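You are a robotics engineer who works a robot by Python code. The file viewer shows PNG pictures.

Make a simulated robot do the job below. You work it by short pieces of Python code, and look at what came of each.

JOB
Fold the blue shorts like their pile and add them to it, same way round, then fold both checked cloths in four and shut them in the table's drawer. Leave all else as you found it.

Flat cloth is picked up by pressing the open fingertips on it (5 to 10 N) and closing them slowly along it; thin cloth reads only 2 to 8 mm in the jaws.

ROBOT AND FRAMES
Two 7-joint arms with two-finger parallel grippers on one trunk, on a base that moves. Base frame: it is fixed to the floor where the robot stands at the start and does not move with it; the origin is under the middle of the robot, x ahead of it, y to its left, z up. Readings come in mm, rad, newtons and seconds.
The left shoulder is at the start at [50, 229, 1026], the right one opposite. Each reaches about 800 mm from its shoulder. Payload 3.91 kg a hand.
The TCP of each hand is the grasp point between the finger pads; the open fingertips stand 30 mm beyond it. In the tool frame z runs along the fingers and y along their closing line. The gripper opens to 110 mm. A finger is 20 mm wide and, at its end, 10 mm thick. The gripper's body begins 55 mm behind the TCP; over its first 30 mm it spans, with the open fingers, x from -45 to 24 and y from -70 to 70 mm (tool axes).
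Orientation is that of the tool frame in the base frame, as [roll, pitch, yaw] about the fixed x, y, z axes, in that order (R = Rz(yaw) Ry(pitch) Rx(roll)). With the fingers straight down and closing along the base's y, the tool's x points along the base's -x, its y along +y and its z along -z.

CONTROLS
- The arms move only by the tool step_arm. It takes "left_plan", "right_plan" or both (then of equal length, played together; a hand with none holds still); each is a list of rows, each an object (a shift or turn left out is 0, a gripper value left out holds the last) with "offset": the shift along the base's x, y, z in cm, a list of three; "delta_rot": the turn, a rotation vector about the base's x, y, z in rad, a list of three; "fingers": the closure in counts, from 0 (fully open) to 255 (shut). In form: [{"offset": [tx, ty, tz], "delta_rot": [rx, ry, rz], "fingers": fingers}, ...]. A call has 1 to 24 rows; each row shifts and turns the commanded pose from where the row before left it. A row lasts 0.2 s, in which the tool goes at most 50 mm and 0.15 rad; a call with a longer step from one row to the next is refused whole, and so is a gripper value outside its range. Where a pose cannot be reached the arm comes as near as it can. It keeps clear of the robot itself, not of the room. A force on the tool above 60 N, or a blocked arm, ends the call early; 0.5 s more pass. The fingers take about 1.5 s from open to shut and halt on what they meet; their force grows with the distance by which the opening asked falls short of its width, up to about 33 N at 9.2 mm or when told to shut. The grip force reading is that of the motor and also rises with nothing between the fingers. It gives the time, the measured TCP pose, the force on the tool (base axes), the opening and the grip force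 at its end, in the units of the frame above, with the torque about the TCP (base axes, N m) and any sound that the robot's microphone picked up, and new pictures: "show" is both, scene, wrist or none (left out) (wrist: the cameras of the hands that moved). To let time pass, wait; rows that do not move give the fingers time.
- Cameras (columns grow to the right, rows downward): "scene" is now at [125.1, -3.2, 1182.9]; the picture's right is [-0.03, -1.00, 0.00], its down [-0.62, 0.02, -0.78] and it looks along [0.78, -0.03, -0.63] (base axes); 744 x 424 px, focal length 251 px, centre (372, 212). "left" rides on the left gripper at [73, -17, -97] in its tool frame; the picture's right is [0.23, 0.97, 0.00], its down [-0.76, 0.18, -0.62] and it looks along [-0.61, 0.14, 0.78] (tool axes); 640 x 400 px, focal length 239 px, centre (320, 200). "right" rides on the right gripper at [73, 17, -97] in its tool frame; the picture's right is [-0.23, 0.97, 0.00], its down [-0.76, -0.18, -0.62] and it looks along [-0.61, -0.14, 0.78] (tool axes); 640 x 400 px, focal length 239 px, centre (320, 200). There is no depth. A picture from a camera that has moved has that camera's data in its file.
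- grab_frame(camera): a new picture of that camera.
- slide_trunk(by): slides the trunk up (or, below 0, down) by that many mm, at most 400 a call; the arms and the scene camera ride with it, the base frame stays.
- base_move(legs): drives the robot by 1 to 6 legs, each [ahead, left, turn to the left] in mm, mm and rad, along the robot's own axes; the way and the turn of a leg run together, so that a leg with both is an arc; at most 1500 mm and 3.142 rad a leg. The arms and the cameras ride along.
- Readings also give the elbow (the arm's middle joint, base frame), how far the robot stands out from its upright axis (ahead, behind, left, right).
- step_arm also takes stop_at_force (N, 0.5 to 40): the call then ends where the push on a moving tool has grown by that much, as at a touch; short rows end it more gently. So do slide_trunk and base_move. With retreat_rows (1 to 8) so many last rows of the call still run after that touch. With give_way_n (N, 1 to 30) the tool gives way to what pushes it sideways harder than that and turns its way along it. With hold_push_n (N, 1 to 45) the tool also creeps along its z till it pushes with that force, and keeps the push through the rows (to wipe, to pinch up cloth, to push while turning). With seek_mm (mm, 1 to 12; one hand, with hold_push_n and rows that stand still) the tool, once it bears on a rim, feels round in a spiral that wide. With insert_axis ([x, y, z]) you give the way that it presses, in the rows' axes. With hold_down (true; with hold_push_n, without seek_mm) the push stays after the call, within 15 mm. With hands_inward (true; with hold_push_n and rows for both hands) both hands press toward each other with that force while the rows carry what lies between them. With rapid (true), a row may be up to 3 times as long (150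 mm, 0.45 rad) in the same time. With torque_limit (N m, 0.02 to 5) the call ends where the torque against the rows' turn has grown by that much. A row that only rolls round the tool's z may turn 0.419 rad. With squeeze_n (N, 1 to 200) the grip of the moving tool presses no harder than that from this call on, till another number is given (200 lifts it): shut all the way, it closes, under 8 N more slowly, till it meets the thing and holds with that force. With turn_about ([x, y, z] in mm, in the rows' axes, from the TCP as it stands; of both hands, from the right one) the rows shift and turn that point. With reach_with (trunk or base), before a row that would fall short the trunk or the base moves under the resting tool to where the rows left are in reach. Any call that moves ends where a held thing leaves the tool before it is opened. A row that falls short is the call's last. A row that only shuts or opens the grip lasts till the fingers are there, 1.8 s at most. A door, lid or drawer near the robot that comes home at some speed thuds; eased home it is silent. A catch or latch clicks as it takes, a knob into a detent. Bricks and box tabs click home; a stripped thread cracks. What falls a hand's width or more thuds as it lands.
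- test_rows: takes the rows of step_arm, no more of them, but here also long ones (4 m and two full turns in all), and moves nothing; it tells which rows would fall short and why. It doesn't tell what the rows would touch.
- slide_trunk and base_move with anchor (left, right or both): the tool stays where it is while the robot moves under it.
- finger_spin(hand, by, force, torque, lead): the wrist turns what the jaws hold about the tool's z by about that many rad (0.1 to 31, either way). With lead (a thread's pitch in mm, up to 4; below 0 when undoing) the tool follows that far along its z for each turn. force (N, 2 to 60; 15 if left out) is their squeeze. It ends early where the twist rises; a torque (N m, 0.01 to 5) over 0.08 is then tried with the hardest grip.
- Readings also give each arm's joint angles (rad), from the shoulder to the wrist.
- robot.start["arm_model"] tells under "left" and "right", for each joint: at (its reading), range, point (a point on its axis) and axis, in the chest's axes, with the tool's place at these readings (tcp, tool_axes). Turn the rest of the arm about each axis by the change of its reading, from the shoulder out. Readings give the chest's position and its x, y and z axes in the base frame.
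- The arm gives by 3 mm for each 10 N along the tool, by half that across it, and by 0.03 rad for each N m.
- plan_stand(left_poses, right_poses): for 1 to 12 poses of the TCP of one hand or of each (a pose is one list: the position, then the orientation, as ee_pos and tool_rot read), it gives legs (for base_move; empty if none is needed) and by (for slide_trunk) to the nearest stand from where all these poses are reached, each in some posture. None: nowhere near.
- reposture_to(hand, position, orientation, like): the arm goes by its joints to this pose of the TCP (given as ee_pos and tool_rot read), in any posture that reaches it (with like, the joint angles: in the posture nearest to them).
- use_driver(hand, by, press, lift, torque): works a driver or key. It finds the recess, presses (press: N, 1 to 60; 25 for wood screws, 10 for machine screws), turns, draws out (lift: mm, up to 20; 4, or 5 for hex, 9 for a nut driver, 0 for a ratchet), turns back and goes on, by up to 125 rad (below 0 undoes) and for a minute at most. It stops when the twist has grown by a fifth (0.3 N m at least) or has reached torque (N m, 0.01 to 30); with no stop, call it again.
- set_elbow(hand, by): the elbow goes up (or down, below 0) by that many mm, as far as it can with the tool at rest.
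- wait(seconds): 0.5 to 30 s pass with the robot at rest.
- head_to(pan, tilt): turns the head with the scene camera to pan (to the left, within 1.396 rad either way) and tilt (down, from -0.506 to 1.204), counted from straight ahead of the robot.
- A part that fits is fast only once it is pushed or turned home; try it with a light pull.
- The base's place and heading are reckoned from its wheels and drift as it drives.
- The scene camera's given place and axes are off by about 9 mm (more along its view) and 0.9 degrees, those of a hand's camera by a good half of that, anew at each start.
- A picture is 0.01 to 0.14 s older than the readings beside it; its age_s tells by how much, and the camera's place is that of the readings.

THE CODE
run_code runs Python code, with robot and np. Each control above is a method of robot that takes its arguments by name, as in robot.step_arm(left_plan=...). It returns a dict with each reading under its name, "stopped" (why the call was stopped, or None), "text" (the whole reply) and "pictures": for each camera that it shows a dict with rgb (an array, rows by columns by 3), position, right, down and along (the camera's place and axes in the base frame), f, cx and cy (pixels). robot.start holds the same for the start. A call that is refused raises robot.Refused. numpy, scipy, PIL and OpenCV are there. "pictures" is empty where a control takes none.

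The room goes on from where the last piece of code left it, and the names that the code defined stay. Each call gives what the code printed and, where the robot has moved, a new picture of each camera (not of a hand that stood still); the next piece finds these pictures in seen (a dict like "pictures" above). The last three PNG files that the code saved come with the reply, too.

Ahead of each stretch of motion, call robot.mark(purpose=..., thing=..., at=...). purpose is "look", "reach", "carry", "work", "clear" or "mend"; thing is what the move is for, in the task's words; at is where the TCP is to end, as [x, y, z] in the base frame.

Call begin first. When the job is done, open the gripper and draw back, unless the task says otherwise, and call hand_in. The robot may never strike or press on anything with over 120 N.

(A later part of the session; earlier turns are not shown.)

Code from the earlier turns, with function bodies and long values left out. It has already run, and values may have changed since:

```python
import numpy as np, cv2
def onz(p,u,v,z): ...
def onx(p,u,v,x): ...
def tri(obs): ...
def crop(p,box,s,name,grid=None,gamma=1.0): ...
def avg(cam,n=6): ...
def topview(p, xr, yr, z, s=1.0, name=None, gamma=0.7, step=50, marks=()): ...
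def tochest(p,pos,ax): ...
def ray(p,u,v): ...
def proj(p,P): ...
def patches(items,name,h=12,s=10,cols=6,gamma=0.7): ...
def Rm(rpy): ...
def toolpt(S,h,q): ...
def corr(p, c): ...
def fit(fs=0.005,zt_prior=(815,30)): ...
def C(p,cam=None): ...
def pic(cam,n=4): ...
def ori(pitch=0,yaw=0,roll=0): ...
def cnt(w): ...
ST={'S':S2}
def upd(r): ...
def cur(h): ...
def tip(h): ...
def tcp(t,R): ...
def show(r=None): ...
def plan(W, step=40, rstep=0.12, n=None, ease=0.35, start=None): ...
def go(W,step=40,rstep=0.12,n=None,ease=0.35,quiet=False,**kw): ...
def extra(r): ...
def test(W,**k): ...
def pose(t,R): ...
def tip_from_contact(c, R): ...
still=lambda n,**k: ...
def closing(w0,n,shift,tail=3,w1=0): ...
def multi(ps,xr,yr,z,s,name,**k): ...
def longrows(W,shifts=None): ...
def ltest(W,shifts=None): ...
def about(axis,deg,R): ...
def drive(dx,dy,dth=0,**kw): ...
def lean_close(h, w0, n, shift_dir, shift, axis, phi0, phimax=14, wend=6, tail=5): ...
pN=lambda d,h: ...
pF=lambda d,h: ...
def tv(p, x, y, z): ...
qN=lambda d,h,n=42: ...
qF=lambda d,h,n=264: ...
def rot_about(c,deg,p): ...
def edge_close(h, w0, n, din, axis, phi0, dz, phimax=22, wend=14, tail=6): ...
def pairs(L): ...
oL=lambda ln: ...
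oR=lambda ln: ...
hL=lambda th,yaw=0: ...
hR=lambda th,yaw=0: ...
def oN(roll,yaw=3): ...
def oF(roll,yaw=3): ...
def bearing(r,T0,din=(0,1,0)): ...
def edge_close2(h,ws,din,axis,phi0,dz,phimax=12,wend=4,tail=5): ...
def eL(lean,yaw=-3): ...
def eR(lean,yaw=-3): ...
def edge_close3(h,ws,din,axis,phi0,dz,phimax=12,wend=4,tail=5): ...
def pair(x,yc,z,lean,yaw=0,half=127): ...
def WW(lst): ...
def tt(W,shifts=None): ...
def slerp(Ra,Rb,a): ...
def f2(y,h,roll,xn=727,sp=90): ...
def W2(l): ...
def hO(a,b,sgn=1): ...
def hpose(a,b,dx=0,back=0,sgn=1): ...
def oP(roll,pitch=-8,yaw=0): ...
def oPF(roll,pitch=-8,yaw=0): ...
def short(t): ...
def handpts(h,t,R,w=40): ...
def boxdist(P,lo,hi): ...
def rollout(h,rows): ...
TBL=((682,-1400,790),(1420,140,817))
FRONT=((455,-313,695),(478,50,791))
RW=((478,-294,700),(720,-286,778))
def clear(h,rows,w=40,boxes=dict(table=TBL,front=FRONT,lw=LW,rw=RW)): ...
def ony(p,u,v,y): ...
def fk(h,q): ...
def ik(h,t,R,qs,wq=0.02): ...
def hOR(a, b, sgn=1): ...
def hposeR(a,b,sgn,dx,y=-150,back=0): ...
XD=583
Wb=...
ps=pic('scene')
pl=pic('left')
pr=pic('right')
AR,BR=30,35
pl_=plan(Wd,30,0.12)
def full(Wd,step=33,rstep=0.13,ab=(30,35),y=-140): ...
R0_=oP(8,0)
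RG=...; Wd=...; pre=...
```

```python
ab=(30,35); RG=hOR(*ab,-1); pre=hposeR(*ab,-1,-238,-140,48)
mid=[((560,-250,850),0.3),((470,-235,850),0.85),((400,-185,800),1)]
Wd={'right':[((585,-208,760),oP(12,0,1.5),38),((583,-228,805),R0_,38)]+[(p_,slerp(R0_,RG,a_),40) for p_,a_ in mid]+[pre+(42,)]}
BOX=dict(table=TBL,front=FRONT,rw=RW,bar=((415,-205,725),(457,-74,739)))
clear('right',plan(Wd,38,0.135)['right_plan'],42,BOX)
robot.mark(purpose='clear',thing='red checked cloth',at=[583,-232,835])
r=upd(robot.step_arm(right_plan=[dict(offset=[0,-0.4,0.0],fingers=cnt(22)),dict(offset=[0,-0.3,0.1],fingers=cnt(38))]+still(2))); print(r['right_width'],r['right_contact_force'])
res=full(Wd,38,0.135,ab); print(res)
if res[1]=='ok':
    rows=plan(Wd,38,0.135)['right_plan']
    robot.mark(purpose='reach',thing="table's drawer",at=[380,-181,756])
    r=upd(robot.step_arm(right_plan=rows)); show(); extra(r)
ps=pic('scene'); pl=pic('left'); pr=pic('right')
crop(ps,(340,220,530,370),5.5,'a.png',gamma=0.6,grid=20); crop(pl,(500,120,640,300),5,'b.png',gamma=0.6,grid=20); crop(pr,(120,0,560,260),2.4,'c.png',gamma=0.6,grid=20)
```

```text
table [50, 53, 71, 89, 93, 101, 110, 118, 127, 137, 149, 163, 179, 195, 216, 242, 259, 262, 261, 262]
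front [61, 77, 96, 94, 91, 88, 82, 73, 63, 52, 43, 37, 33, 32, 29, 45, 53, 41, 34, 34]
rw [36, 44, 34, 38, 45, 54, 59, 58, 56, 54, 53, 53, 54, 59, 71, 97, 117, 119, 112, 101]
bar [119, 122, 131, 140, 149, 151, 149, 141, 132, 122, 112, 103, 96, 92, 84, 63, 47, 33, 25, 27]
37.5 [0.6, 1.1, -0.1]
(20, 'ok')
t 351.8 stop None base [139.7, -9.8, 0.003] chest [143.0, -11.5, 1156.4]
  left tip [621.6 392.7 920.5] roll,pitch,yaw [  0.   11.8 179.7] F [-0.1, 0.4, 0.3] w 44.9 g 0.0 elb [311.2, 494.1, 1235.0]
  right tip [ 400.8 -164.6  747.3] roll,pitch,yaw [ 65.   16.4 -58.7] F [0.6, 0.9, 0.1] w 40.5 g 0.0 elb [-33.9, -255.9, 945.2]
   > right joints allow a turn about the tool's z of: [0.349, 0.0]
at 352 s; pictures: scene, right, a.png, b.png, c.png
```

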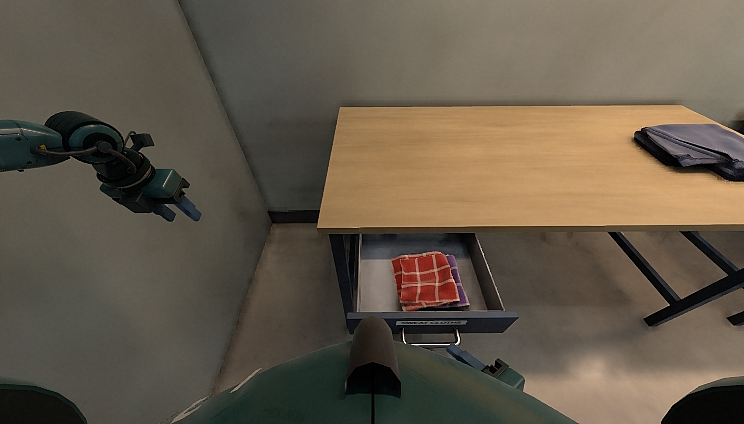

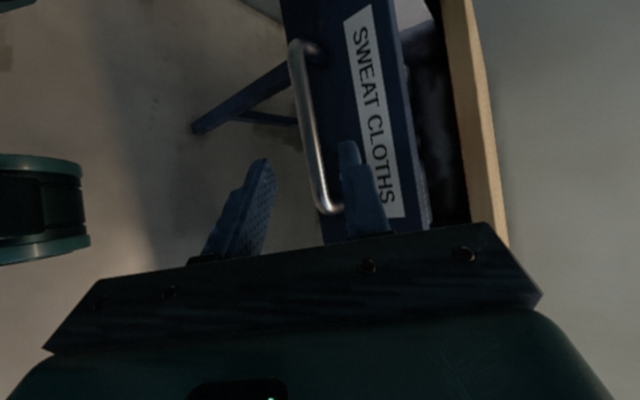

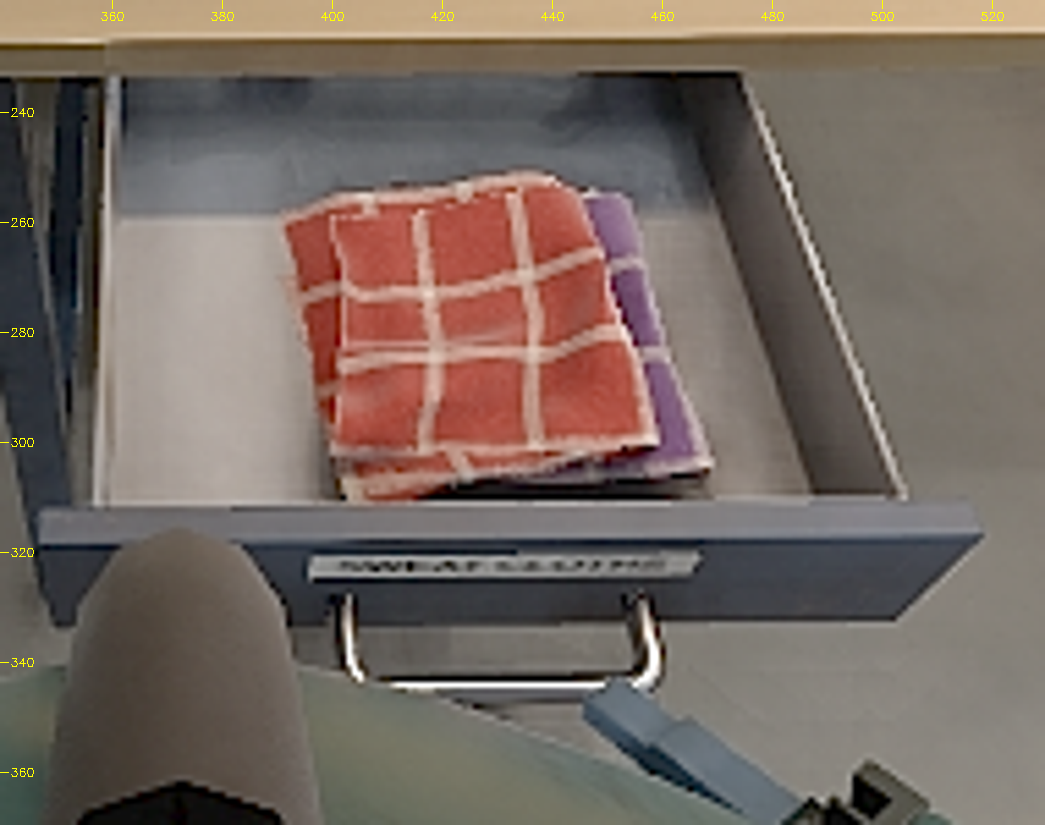

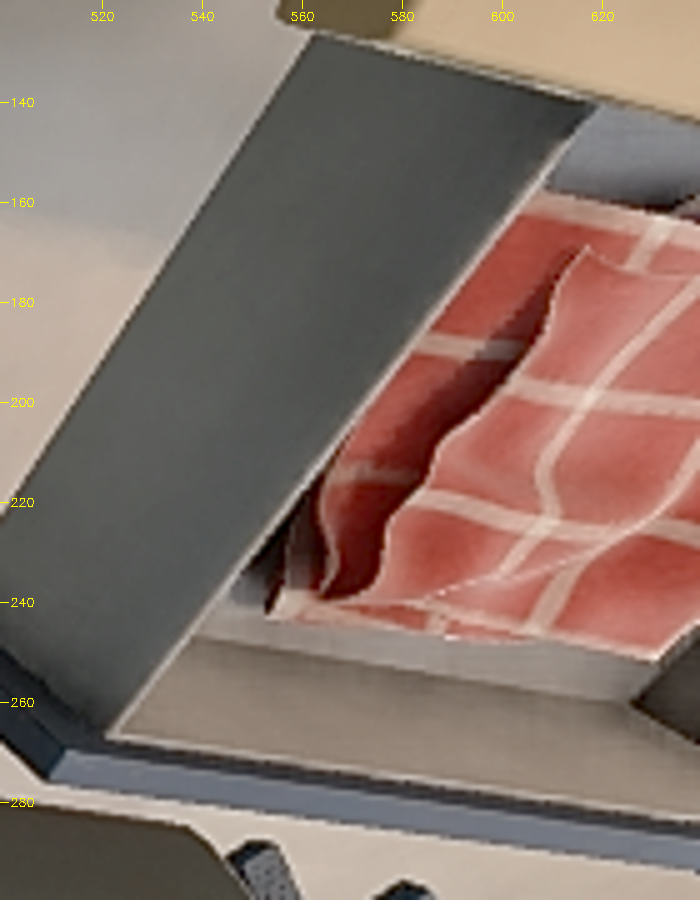

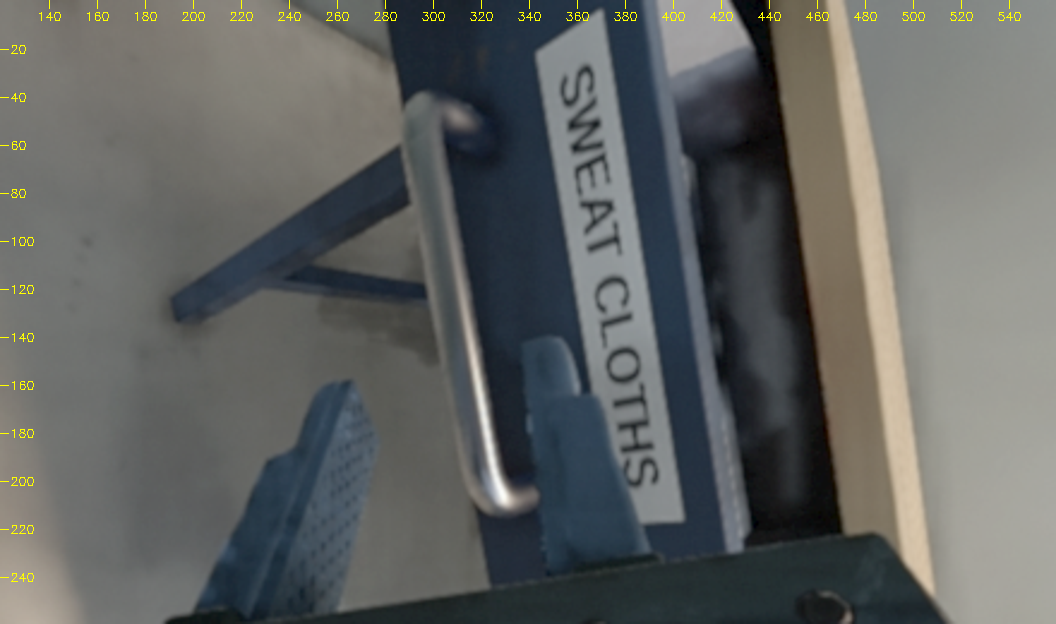

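```python
print('red nose near corner',tri([(ps,458.5,300),(pl,630,251.5)]))
print('red grid',tri([(ps,418,284),(pl,609,225)]),tri([(ps,417.5,273),(pl,618.5,199)]),'ridge',tri([(ps,436,284),(pl,632,217)]))
print('right cam',pr['position'])
print('sight over front at x=520,600,660',[np.round(onx(pr,428,200,x_)).tolist() for x_ in(480,520,600,660)])
print('bar L',tri([(ps,405,342.5),(pr,295,47)]),'bar R',tri([(ps,458,342.5),(pr,323,207)]))
print([np.round(proj(pr,[421,y_,732])).tolist() for y_ in(-85,-140,-185)])
print('label corners',tri([(ps,396,324.5),(pr,343,20)]),tri([(ps,467,319.5),(pr,404,217)]))
crop(pr,(370,40,470,240),5,'a.png',gamma=0.45,grid=20)
```

```text
red nose near corner (array([ 512.7, -210.4,  742.2]), [array([-0.4,  1.1]), array([ 2.3, -0.3])])
red grid (array([ 554.4, -120.7,  744. ]), [array([-0.2,  0.4]), array([ 1. , -0.2])]) (array([ 595.4, -126.8,  726.4]), [array([-0.2,  0.4]), array([ 1. , -0.2])]) ridge (array([ 567.7, -172. ,  727.4]), [array([ 0.4, -1.2]), array([-2.9,  0.6])])
right cam [ 289.  -177.8  838.9]
sight over front at x=520,600,660 [[480.0, -205.0, 793.0], [520.0, -211.0, 783.0], [600.0, -223.0, 764.0], [660.0, -231.0, 749.0]]
bar L (array([426.5, -79.9, 733.7]), [array([ 0.7, -0.9]), array([-2.7, -2.7])]) bar R (array([ 425.1, -193.2,  734.5]), [array([ 0.9, -0.2]), array([-1.5, -2.5])])
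[[286.0, 50.0], [301.0, 131.0], [313.0, 195.0]]
label corners (array([455.7, -62. , 758.4]), [array([ 1.2, -1.2]), array([-3.5, -4.2])]) (array([ 455.3, -209.2,  780.5]), [array([ 1.5, -0. ]), array([-1.9, -3.9])])
at 352 s; pictures: a.png
```

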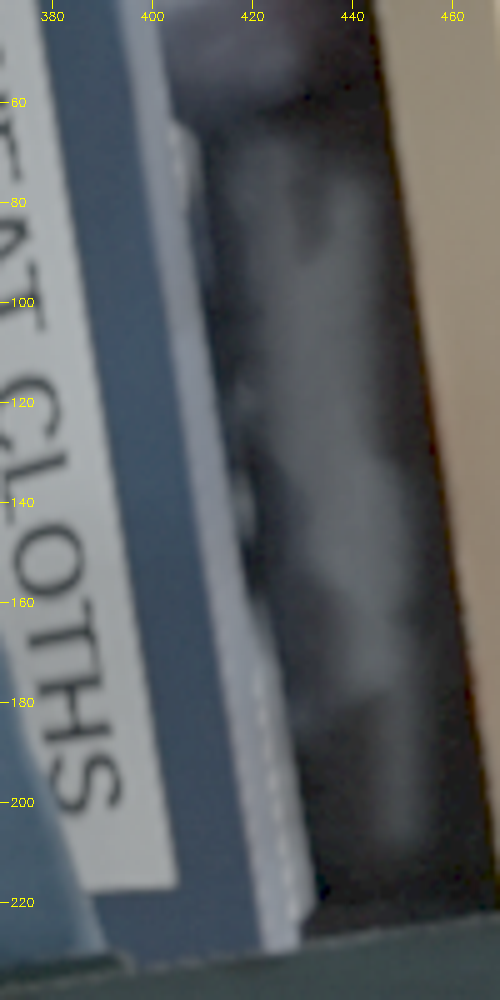

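```python
t,R=tip('right'),cur('right')[1]; w=ST['S']['right_width']
for sy in(-1,1):
    print([np.round(proj(pr,t+R@np.array([sx*10,sy*w/2,0]))).tolist() for sx in(1,-1)])
for xb in(419,422,425): print(xb,[np.round(onx(pr,u,v,xb),1).tolist() for u,v in((299.5,80),(309.5,131),(320,185))])
print(R[:,1])
```

```text
[[268.0, 155.0], [279.0, 183.0]]
[[336.0, 141.0], [342.0, 170.0]]
419 [[419.0, -108.5, 740.0], [419.0, -142.4, 740.5], [419.0, -179.2, 740.9]]
422 [[422.0, -106.9, 737.7], [422.0, -141.6, 738.2], [422.0, -179.2, 738.6]]
425 [[425.0, -105.3, 735.4], [425.0, -140.8, 735.9], [425.0, -179.2, 736.4]]
[0.5 0.  0.9]
at 352 s; pictures: none, as the robot has not moved
```

```python
Bq=np.array([423.5,-145,737.]); tg=Bq+RG[:,2]*14
dv=np.array([1,0.027,0])
if ltest({'right':[(tg,RG),(tg+dv*120,RG),(tg+dv*242,RG)]}):
    robot.mark(purpose='reach',thing="table's drawer",at=[412,-154,744])
    r=go({'right':[(tg,RG,30)]},step=18,quiet=True)
    r=upd(robot.step_arm(right_plan=[dict(offset=[0,0,0],fingers=255)])); show()
    if 8<r['right_width']<15:
        t_start=tip('right')
        robot.mark(purpose='work',thing="table's drawer",at=[650,-148,744])
        r=upd(robot.step_arm(right_plan=[dict(offset=[float(x) for x in dv*d/10]) for d in(6,12,17,20,22,22,22,22,20,18,15,12,8,4)],give_way_n=5)); show(); extra(r)
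        print('moved',tip('right')-t_start)
ps=pic('scene'); pr=pic('right'); crop(ps,(320,200,530,330),5,'a.png',gamma=0.6,grid=20)
```

```text
every row is in reach
   > right joints allow a turn about the tool's z of: [0.349, -1.047]
t 353.9 stop None base [139.7, -9.9, 0.003] chest [143.1, -11.6, 1155.7]
  left tip [621.6 392.7 920.4] roll,pitch,yaw [  0.   11.8 179.7] F [0.0, 0.4, 0.4] w 44.9 g 0.1 elb [311.2, 494.1, 1235.0]
  right tip [ 433.5 -137.2  731. ] roll,pitch,yaw [ 64.7  16.6 -58.8] F [0.5, -0.5, 0.3] w 11.7 g 33.0 elb [-6.9, -240.9, 917.8]
t 357.1 stop None base [139.7, -9.8, 0.003] chest [142.9, -11.7, 1155.7]
  left tip [621.6 392.5 920.7] roll,pitch,yaw [  0.   11.9 179.7] F [-0.1, 0.4, 0.2] w 44.9 g 0.1 elb [311.2, 494.1, 1235.0]
  right tip [ 653.  -135.7  730.8] roll,pitch,yaw [ 64.1  16.7 -59.4] F [-2.3, -3.7, 0.5] w 11.7 g 32.6 elb [196.8, -254.0, 845.1]
   > right joints allow a turn about the tool's z of: [0.349, -2.094]
moved [219.5   1.5  -0.2]
at 357 s; pictures: scene, right, a.png
```

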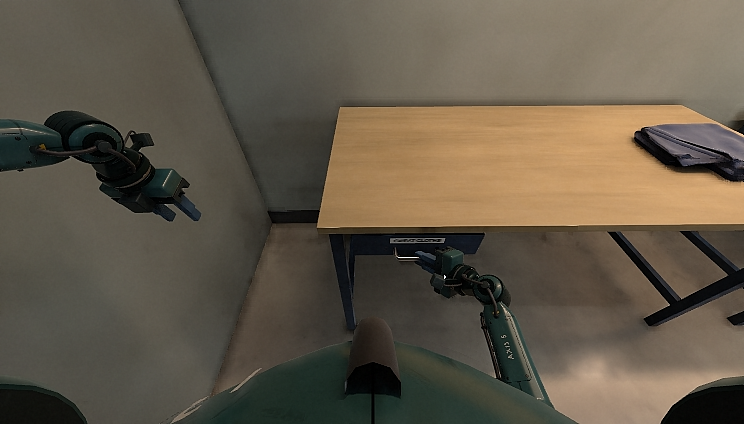

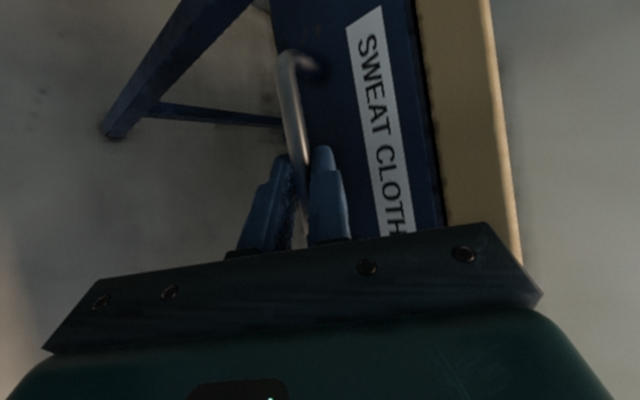

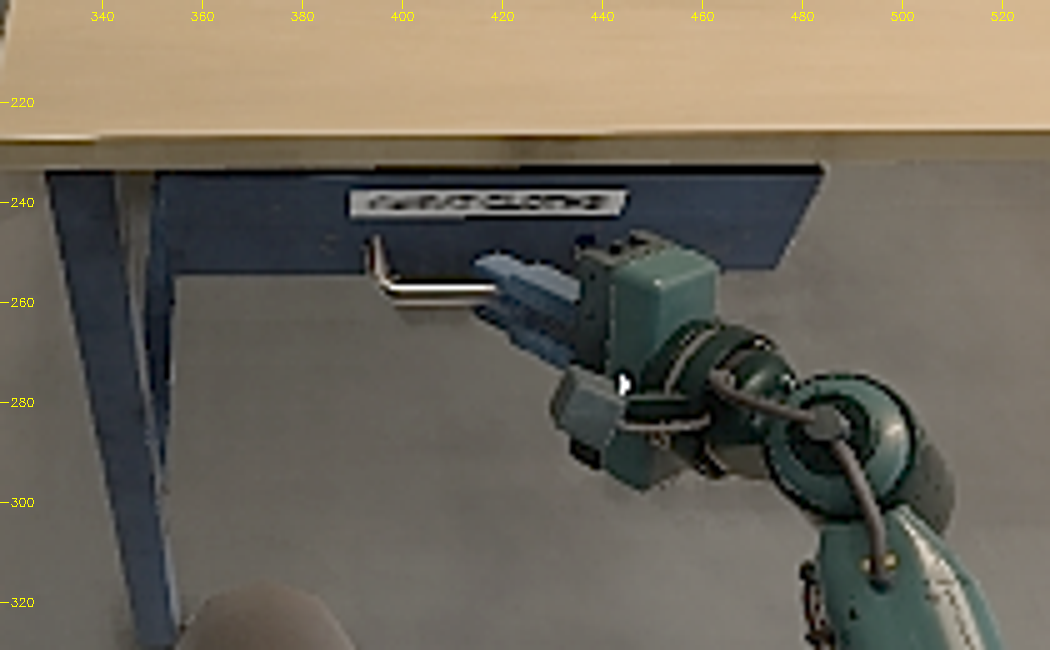

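```python
print('clearance at home',boxdist(handpts('right',tip('right')+[20,0,0],cur('right')[1],12),*TBL))
r=upd(robot.step_arm(right_plan=[dict(offset=[0.4,0,0])]*3+[dict(offset=[0.2,0,0])]*8,stop_at_force=8)); show(); extra(r)
print('moved',tip('right')-t_start); print(r['text'][:600])
ps=pic('scene'); pr=pic('right'); crop(ps,(320,200,530,330),5,'a.png',gamma=0.6,grid=20)
```

```text
clearance at home 11.896804903201655
t 359.4 stop stopped in row 9 (right hand): the force on the tool changed by as much as was asked; the commanded pose now lies on the row's line, as far along as the tool got base [139.8, -9.8, 0.003] chest [143.0, -11.6, 1155.7]
  left tip [621.6 392.6 920.6] roll,pitch,yaw [  0.   11.9 179.7] F [0.0, 0.1, 0.5] w 44.9 g 0.1 elb [311.2, 494.1, 1235.0]
  right tip [ 670.4 -135.5  730.7] roll,pitch,yaw [ 64.   16.7 -59.5] F [-2.0, -2.0, 0.0] w 11.7 g 32.8 elb [214.0, -256.1, 845.9]
   > right joints allow a turn about the tool's z of: [0.349, -2.269]
   > heard: thud
   > stopped in row 9 (right hand): the force on the tool changed by as much as was asked; the commanded pose now lies on the row's line, as far along as the tool got
moved [236.9   1.8  -0.3]
t: 359.4
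left_ee_pos: [615.4, 392.6, 950.0]
left_tool_rot: [3.141, -0.207, -0.005]
left_contact_force: [0.0, 0.1, 0.5]
left_ft_torque: [-0.01, 0.0, 0.01]
left_width: 44.9
left_grip_force: 0.1
left_joint angles: [-0.866, 2.007, 0.595, 1.747, -1.436, 1.033, 0.469]
left_elbow: [311.2, 494.1, 1235.0]
right_ee_pos: [649.1, -152.4, 743.3]
right_tool_rot: [2.024, -0.291, 2.103]
right_contact_force: [-2.0, -2.0, 0.0]
right_ft_torque: [-0.06, -0.02, -0.1]
right_width: 11.7
right_grip_force: 32.8
right_joint angles: [0.003, 0.049, 0.009, 1.555, -2.149, 0.782, -2.353]
right_elbow: [214.0, -256.1, 845.9]
at 359 s; pictures: scene, right, a.png
```

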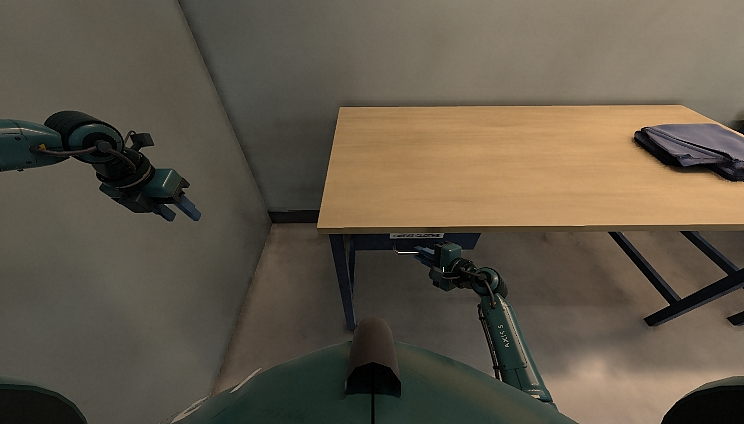

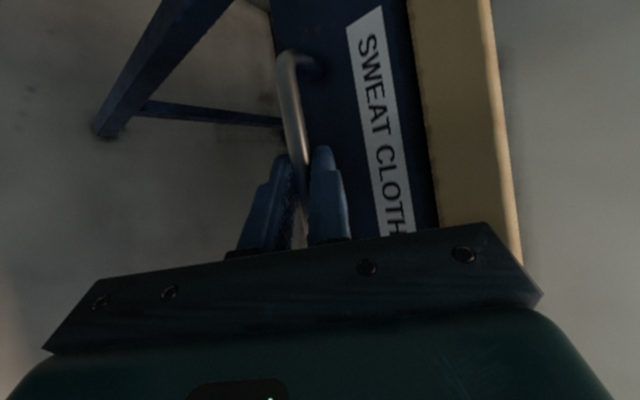

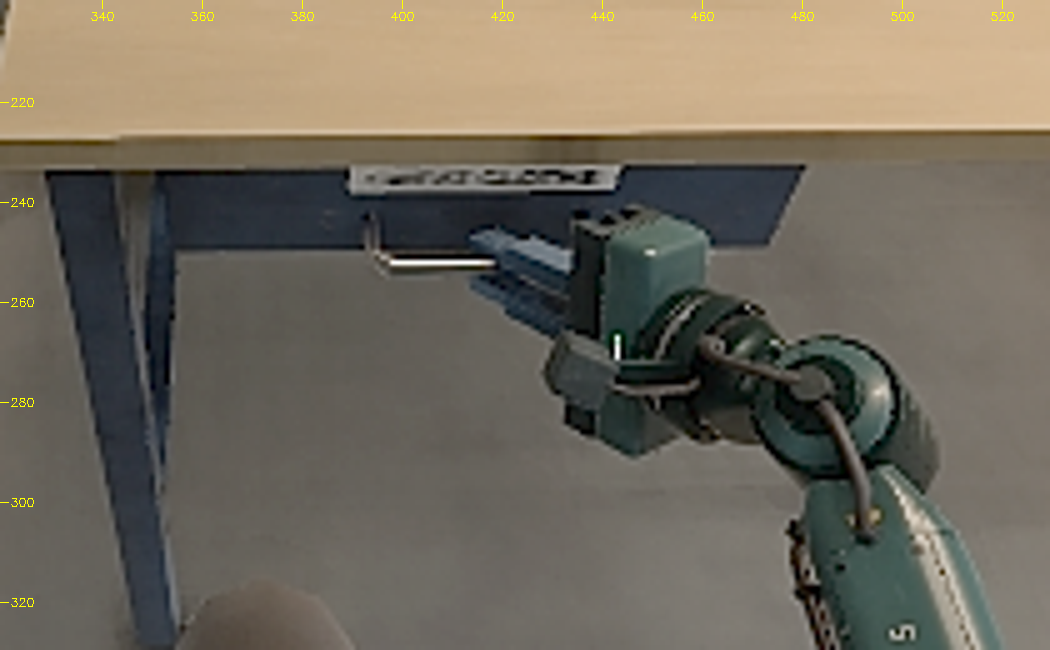

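```python
t0,R=tip('right'),cur('right')[1]
W={'right':[(t0-R[:,2]*45,R,44),(t0-R[:,2]*140+[0,-20,0],R,80)]}
if ltest(W):
    robot.mark(purpose='clear',thing="table's drawer",at=[550,-252,801])
    r=upd(robot.step_arm(right_plan=[dict(offset=[0,0,0],fingers=cnt(28))])); print(r['right_width'],r['right_contact_force'])
    W={'right':[(t0-R[:,2]*45,R,34),(t0-R[:,2]*140+[0,-20,0],R,80)]}
    r=go(W,step=25)
ps=pic('scene'); pl=pic('left'); pr=pic('right')
crop(ps,(310,200,520,300),5,'a.png',gamma=0.6,grid=20); crop(ps,(600,100,744,200),7,'b.png',gamma=0.7)
print('bar',onz(ps,420,252,732),'front bottom',onz(ps,420,249,696))
```

```text
every row is in reach
27.6 [0.3, 0.7, -0.1]
t 362.2 stop None base [139.7, -9.8, 0.003] chest [143.0, -11.5, 1155.1]
  left tip [621.5 392.7 920.5] roll,pitch,yaw [  0.   11.8 179.7] F [0.3, 0.4, 0.5] w 44.9 g 0.0 elb [311.2, 493.8, 1233.9]
  right tip [ 570.3 -235.   790.3] roll,pitch,yaw [ 64.2  16.4 -59.5] F [0.7, 0.8, -0.4] w 79.8 g 0.1 elb [115.9, -316.9, 864.1]
   > right joints allow a turn about the tool's z of: [1.571, -2.269]
bar [ 658.8 -141.3  732. ] front bottom [ 695.1 -150.9  696. ]
at 362 s; pictures: scene, right, a.png, b.png
```

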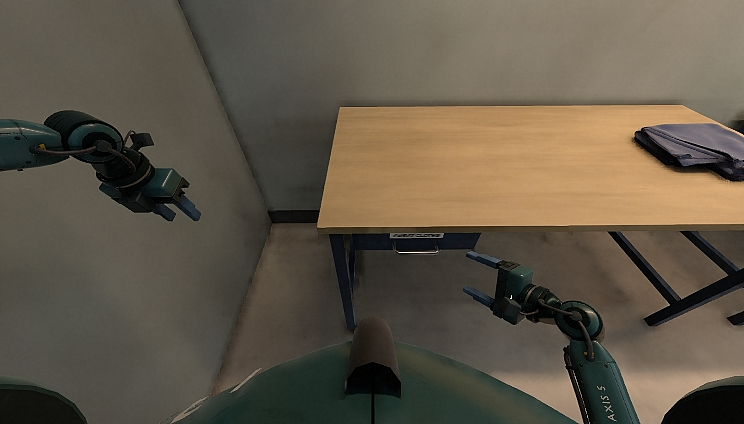

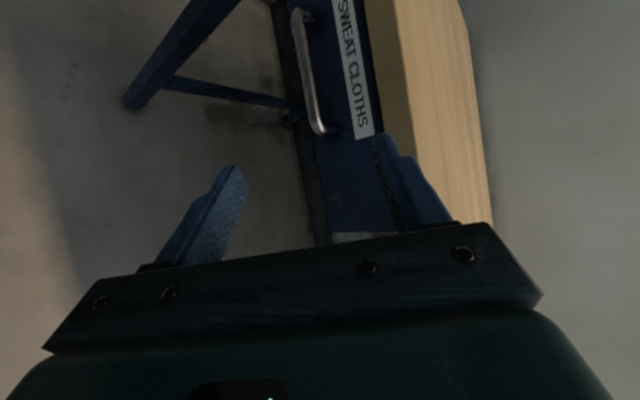

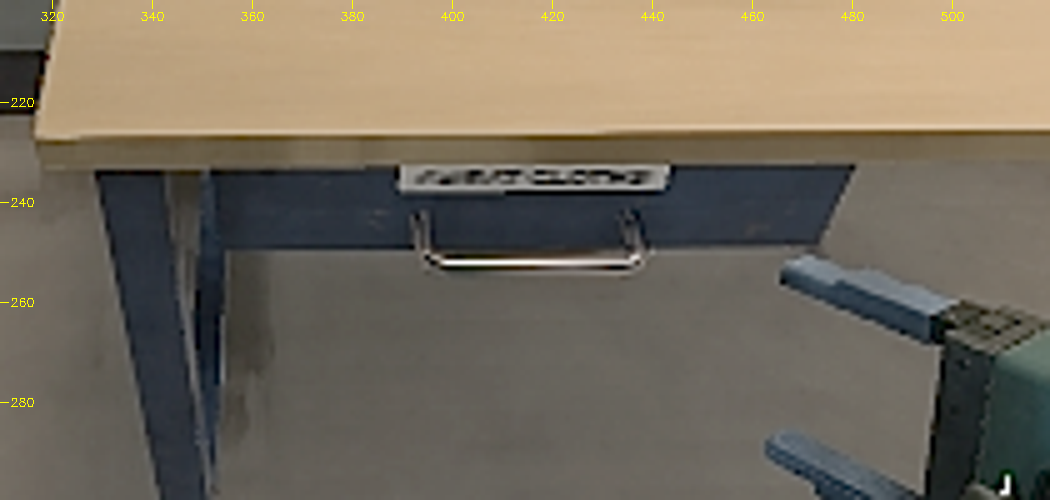

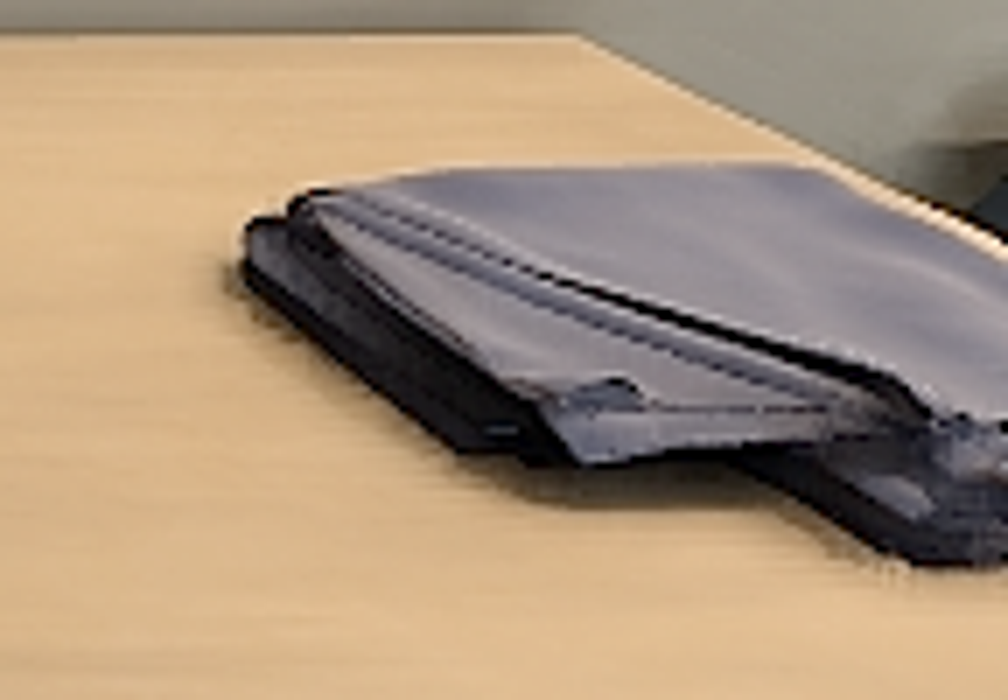

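Request:
hand_in()

```text
Handed in.
```

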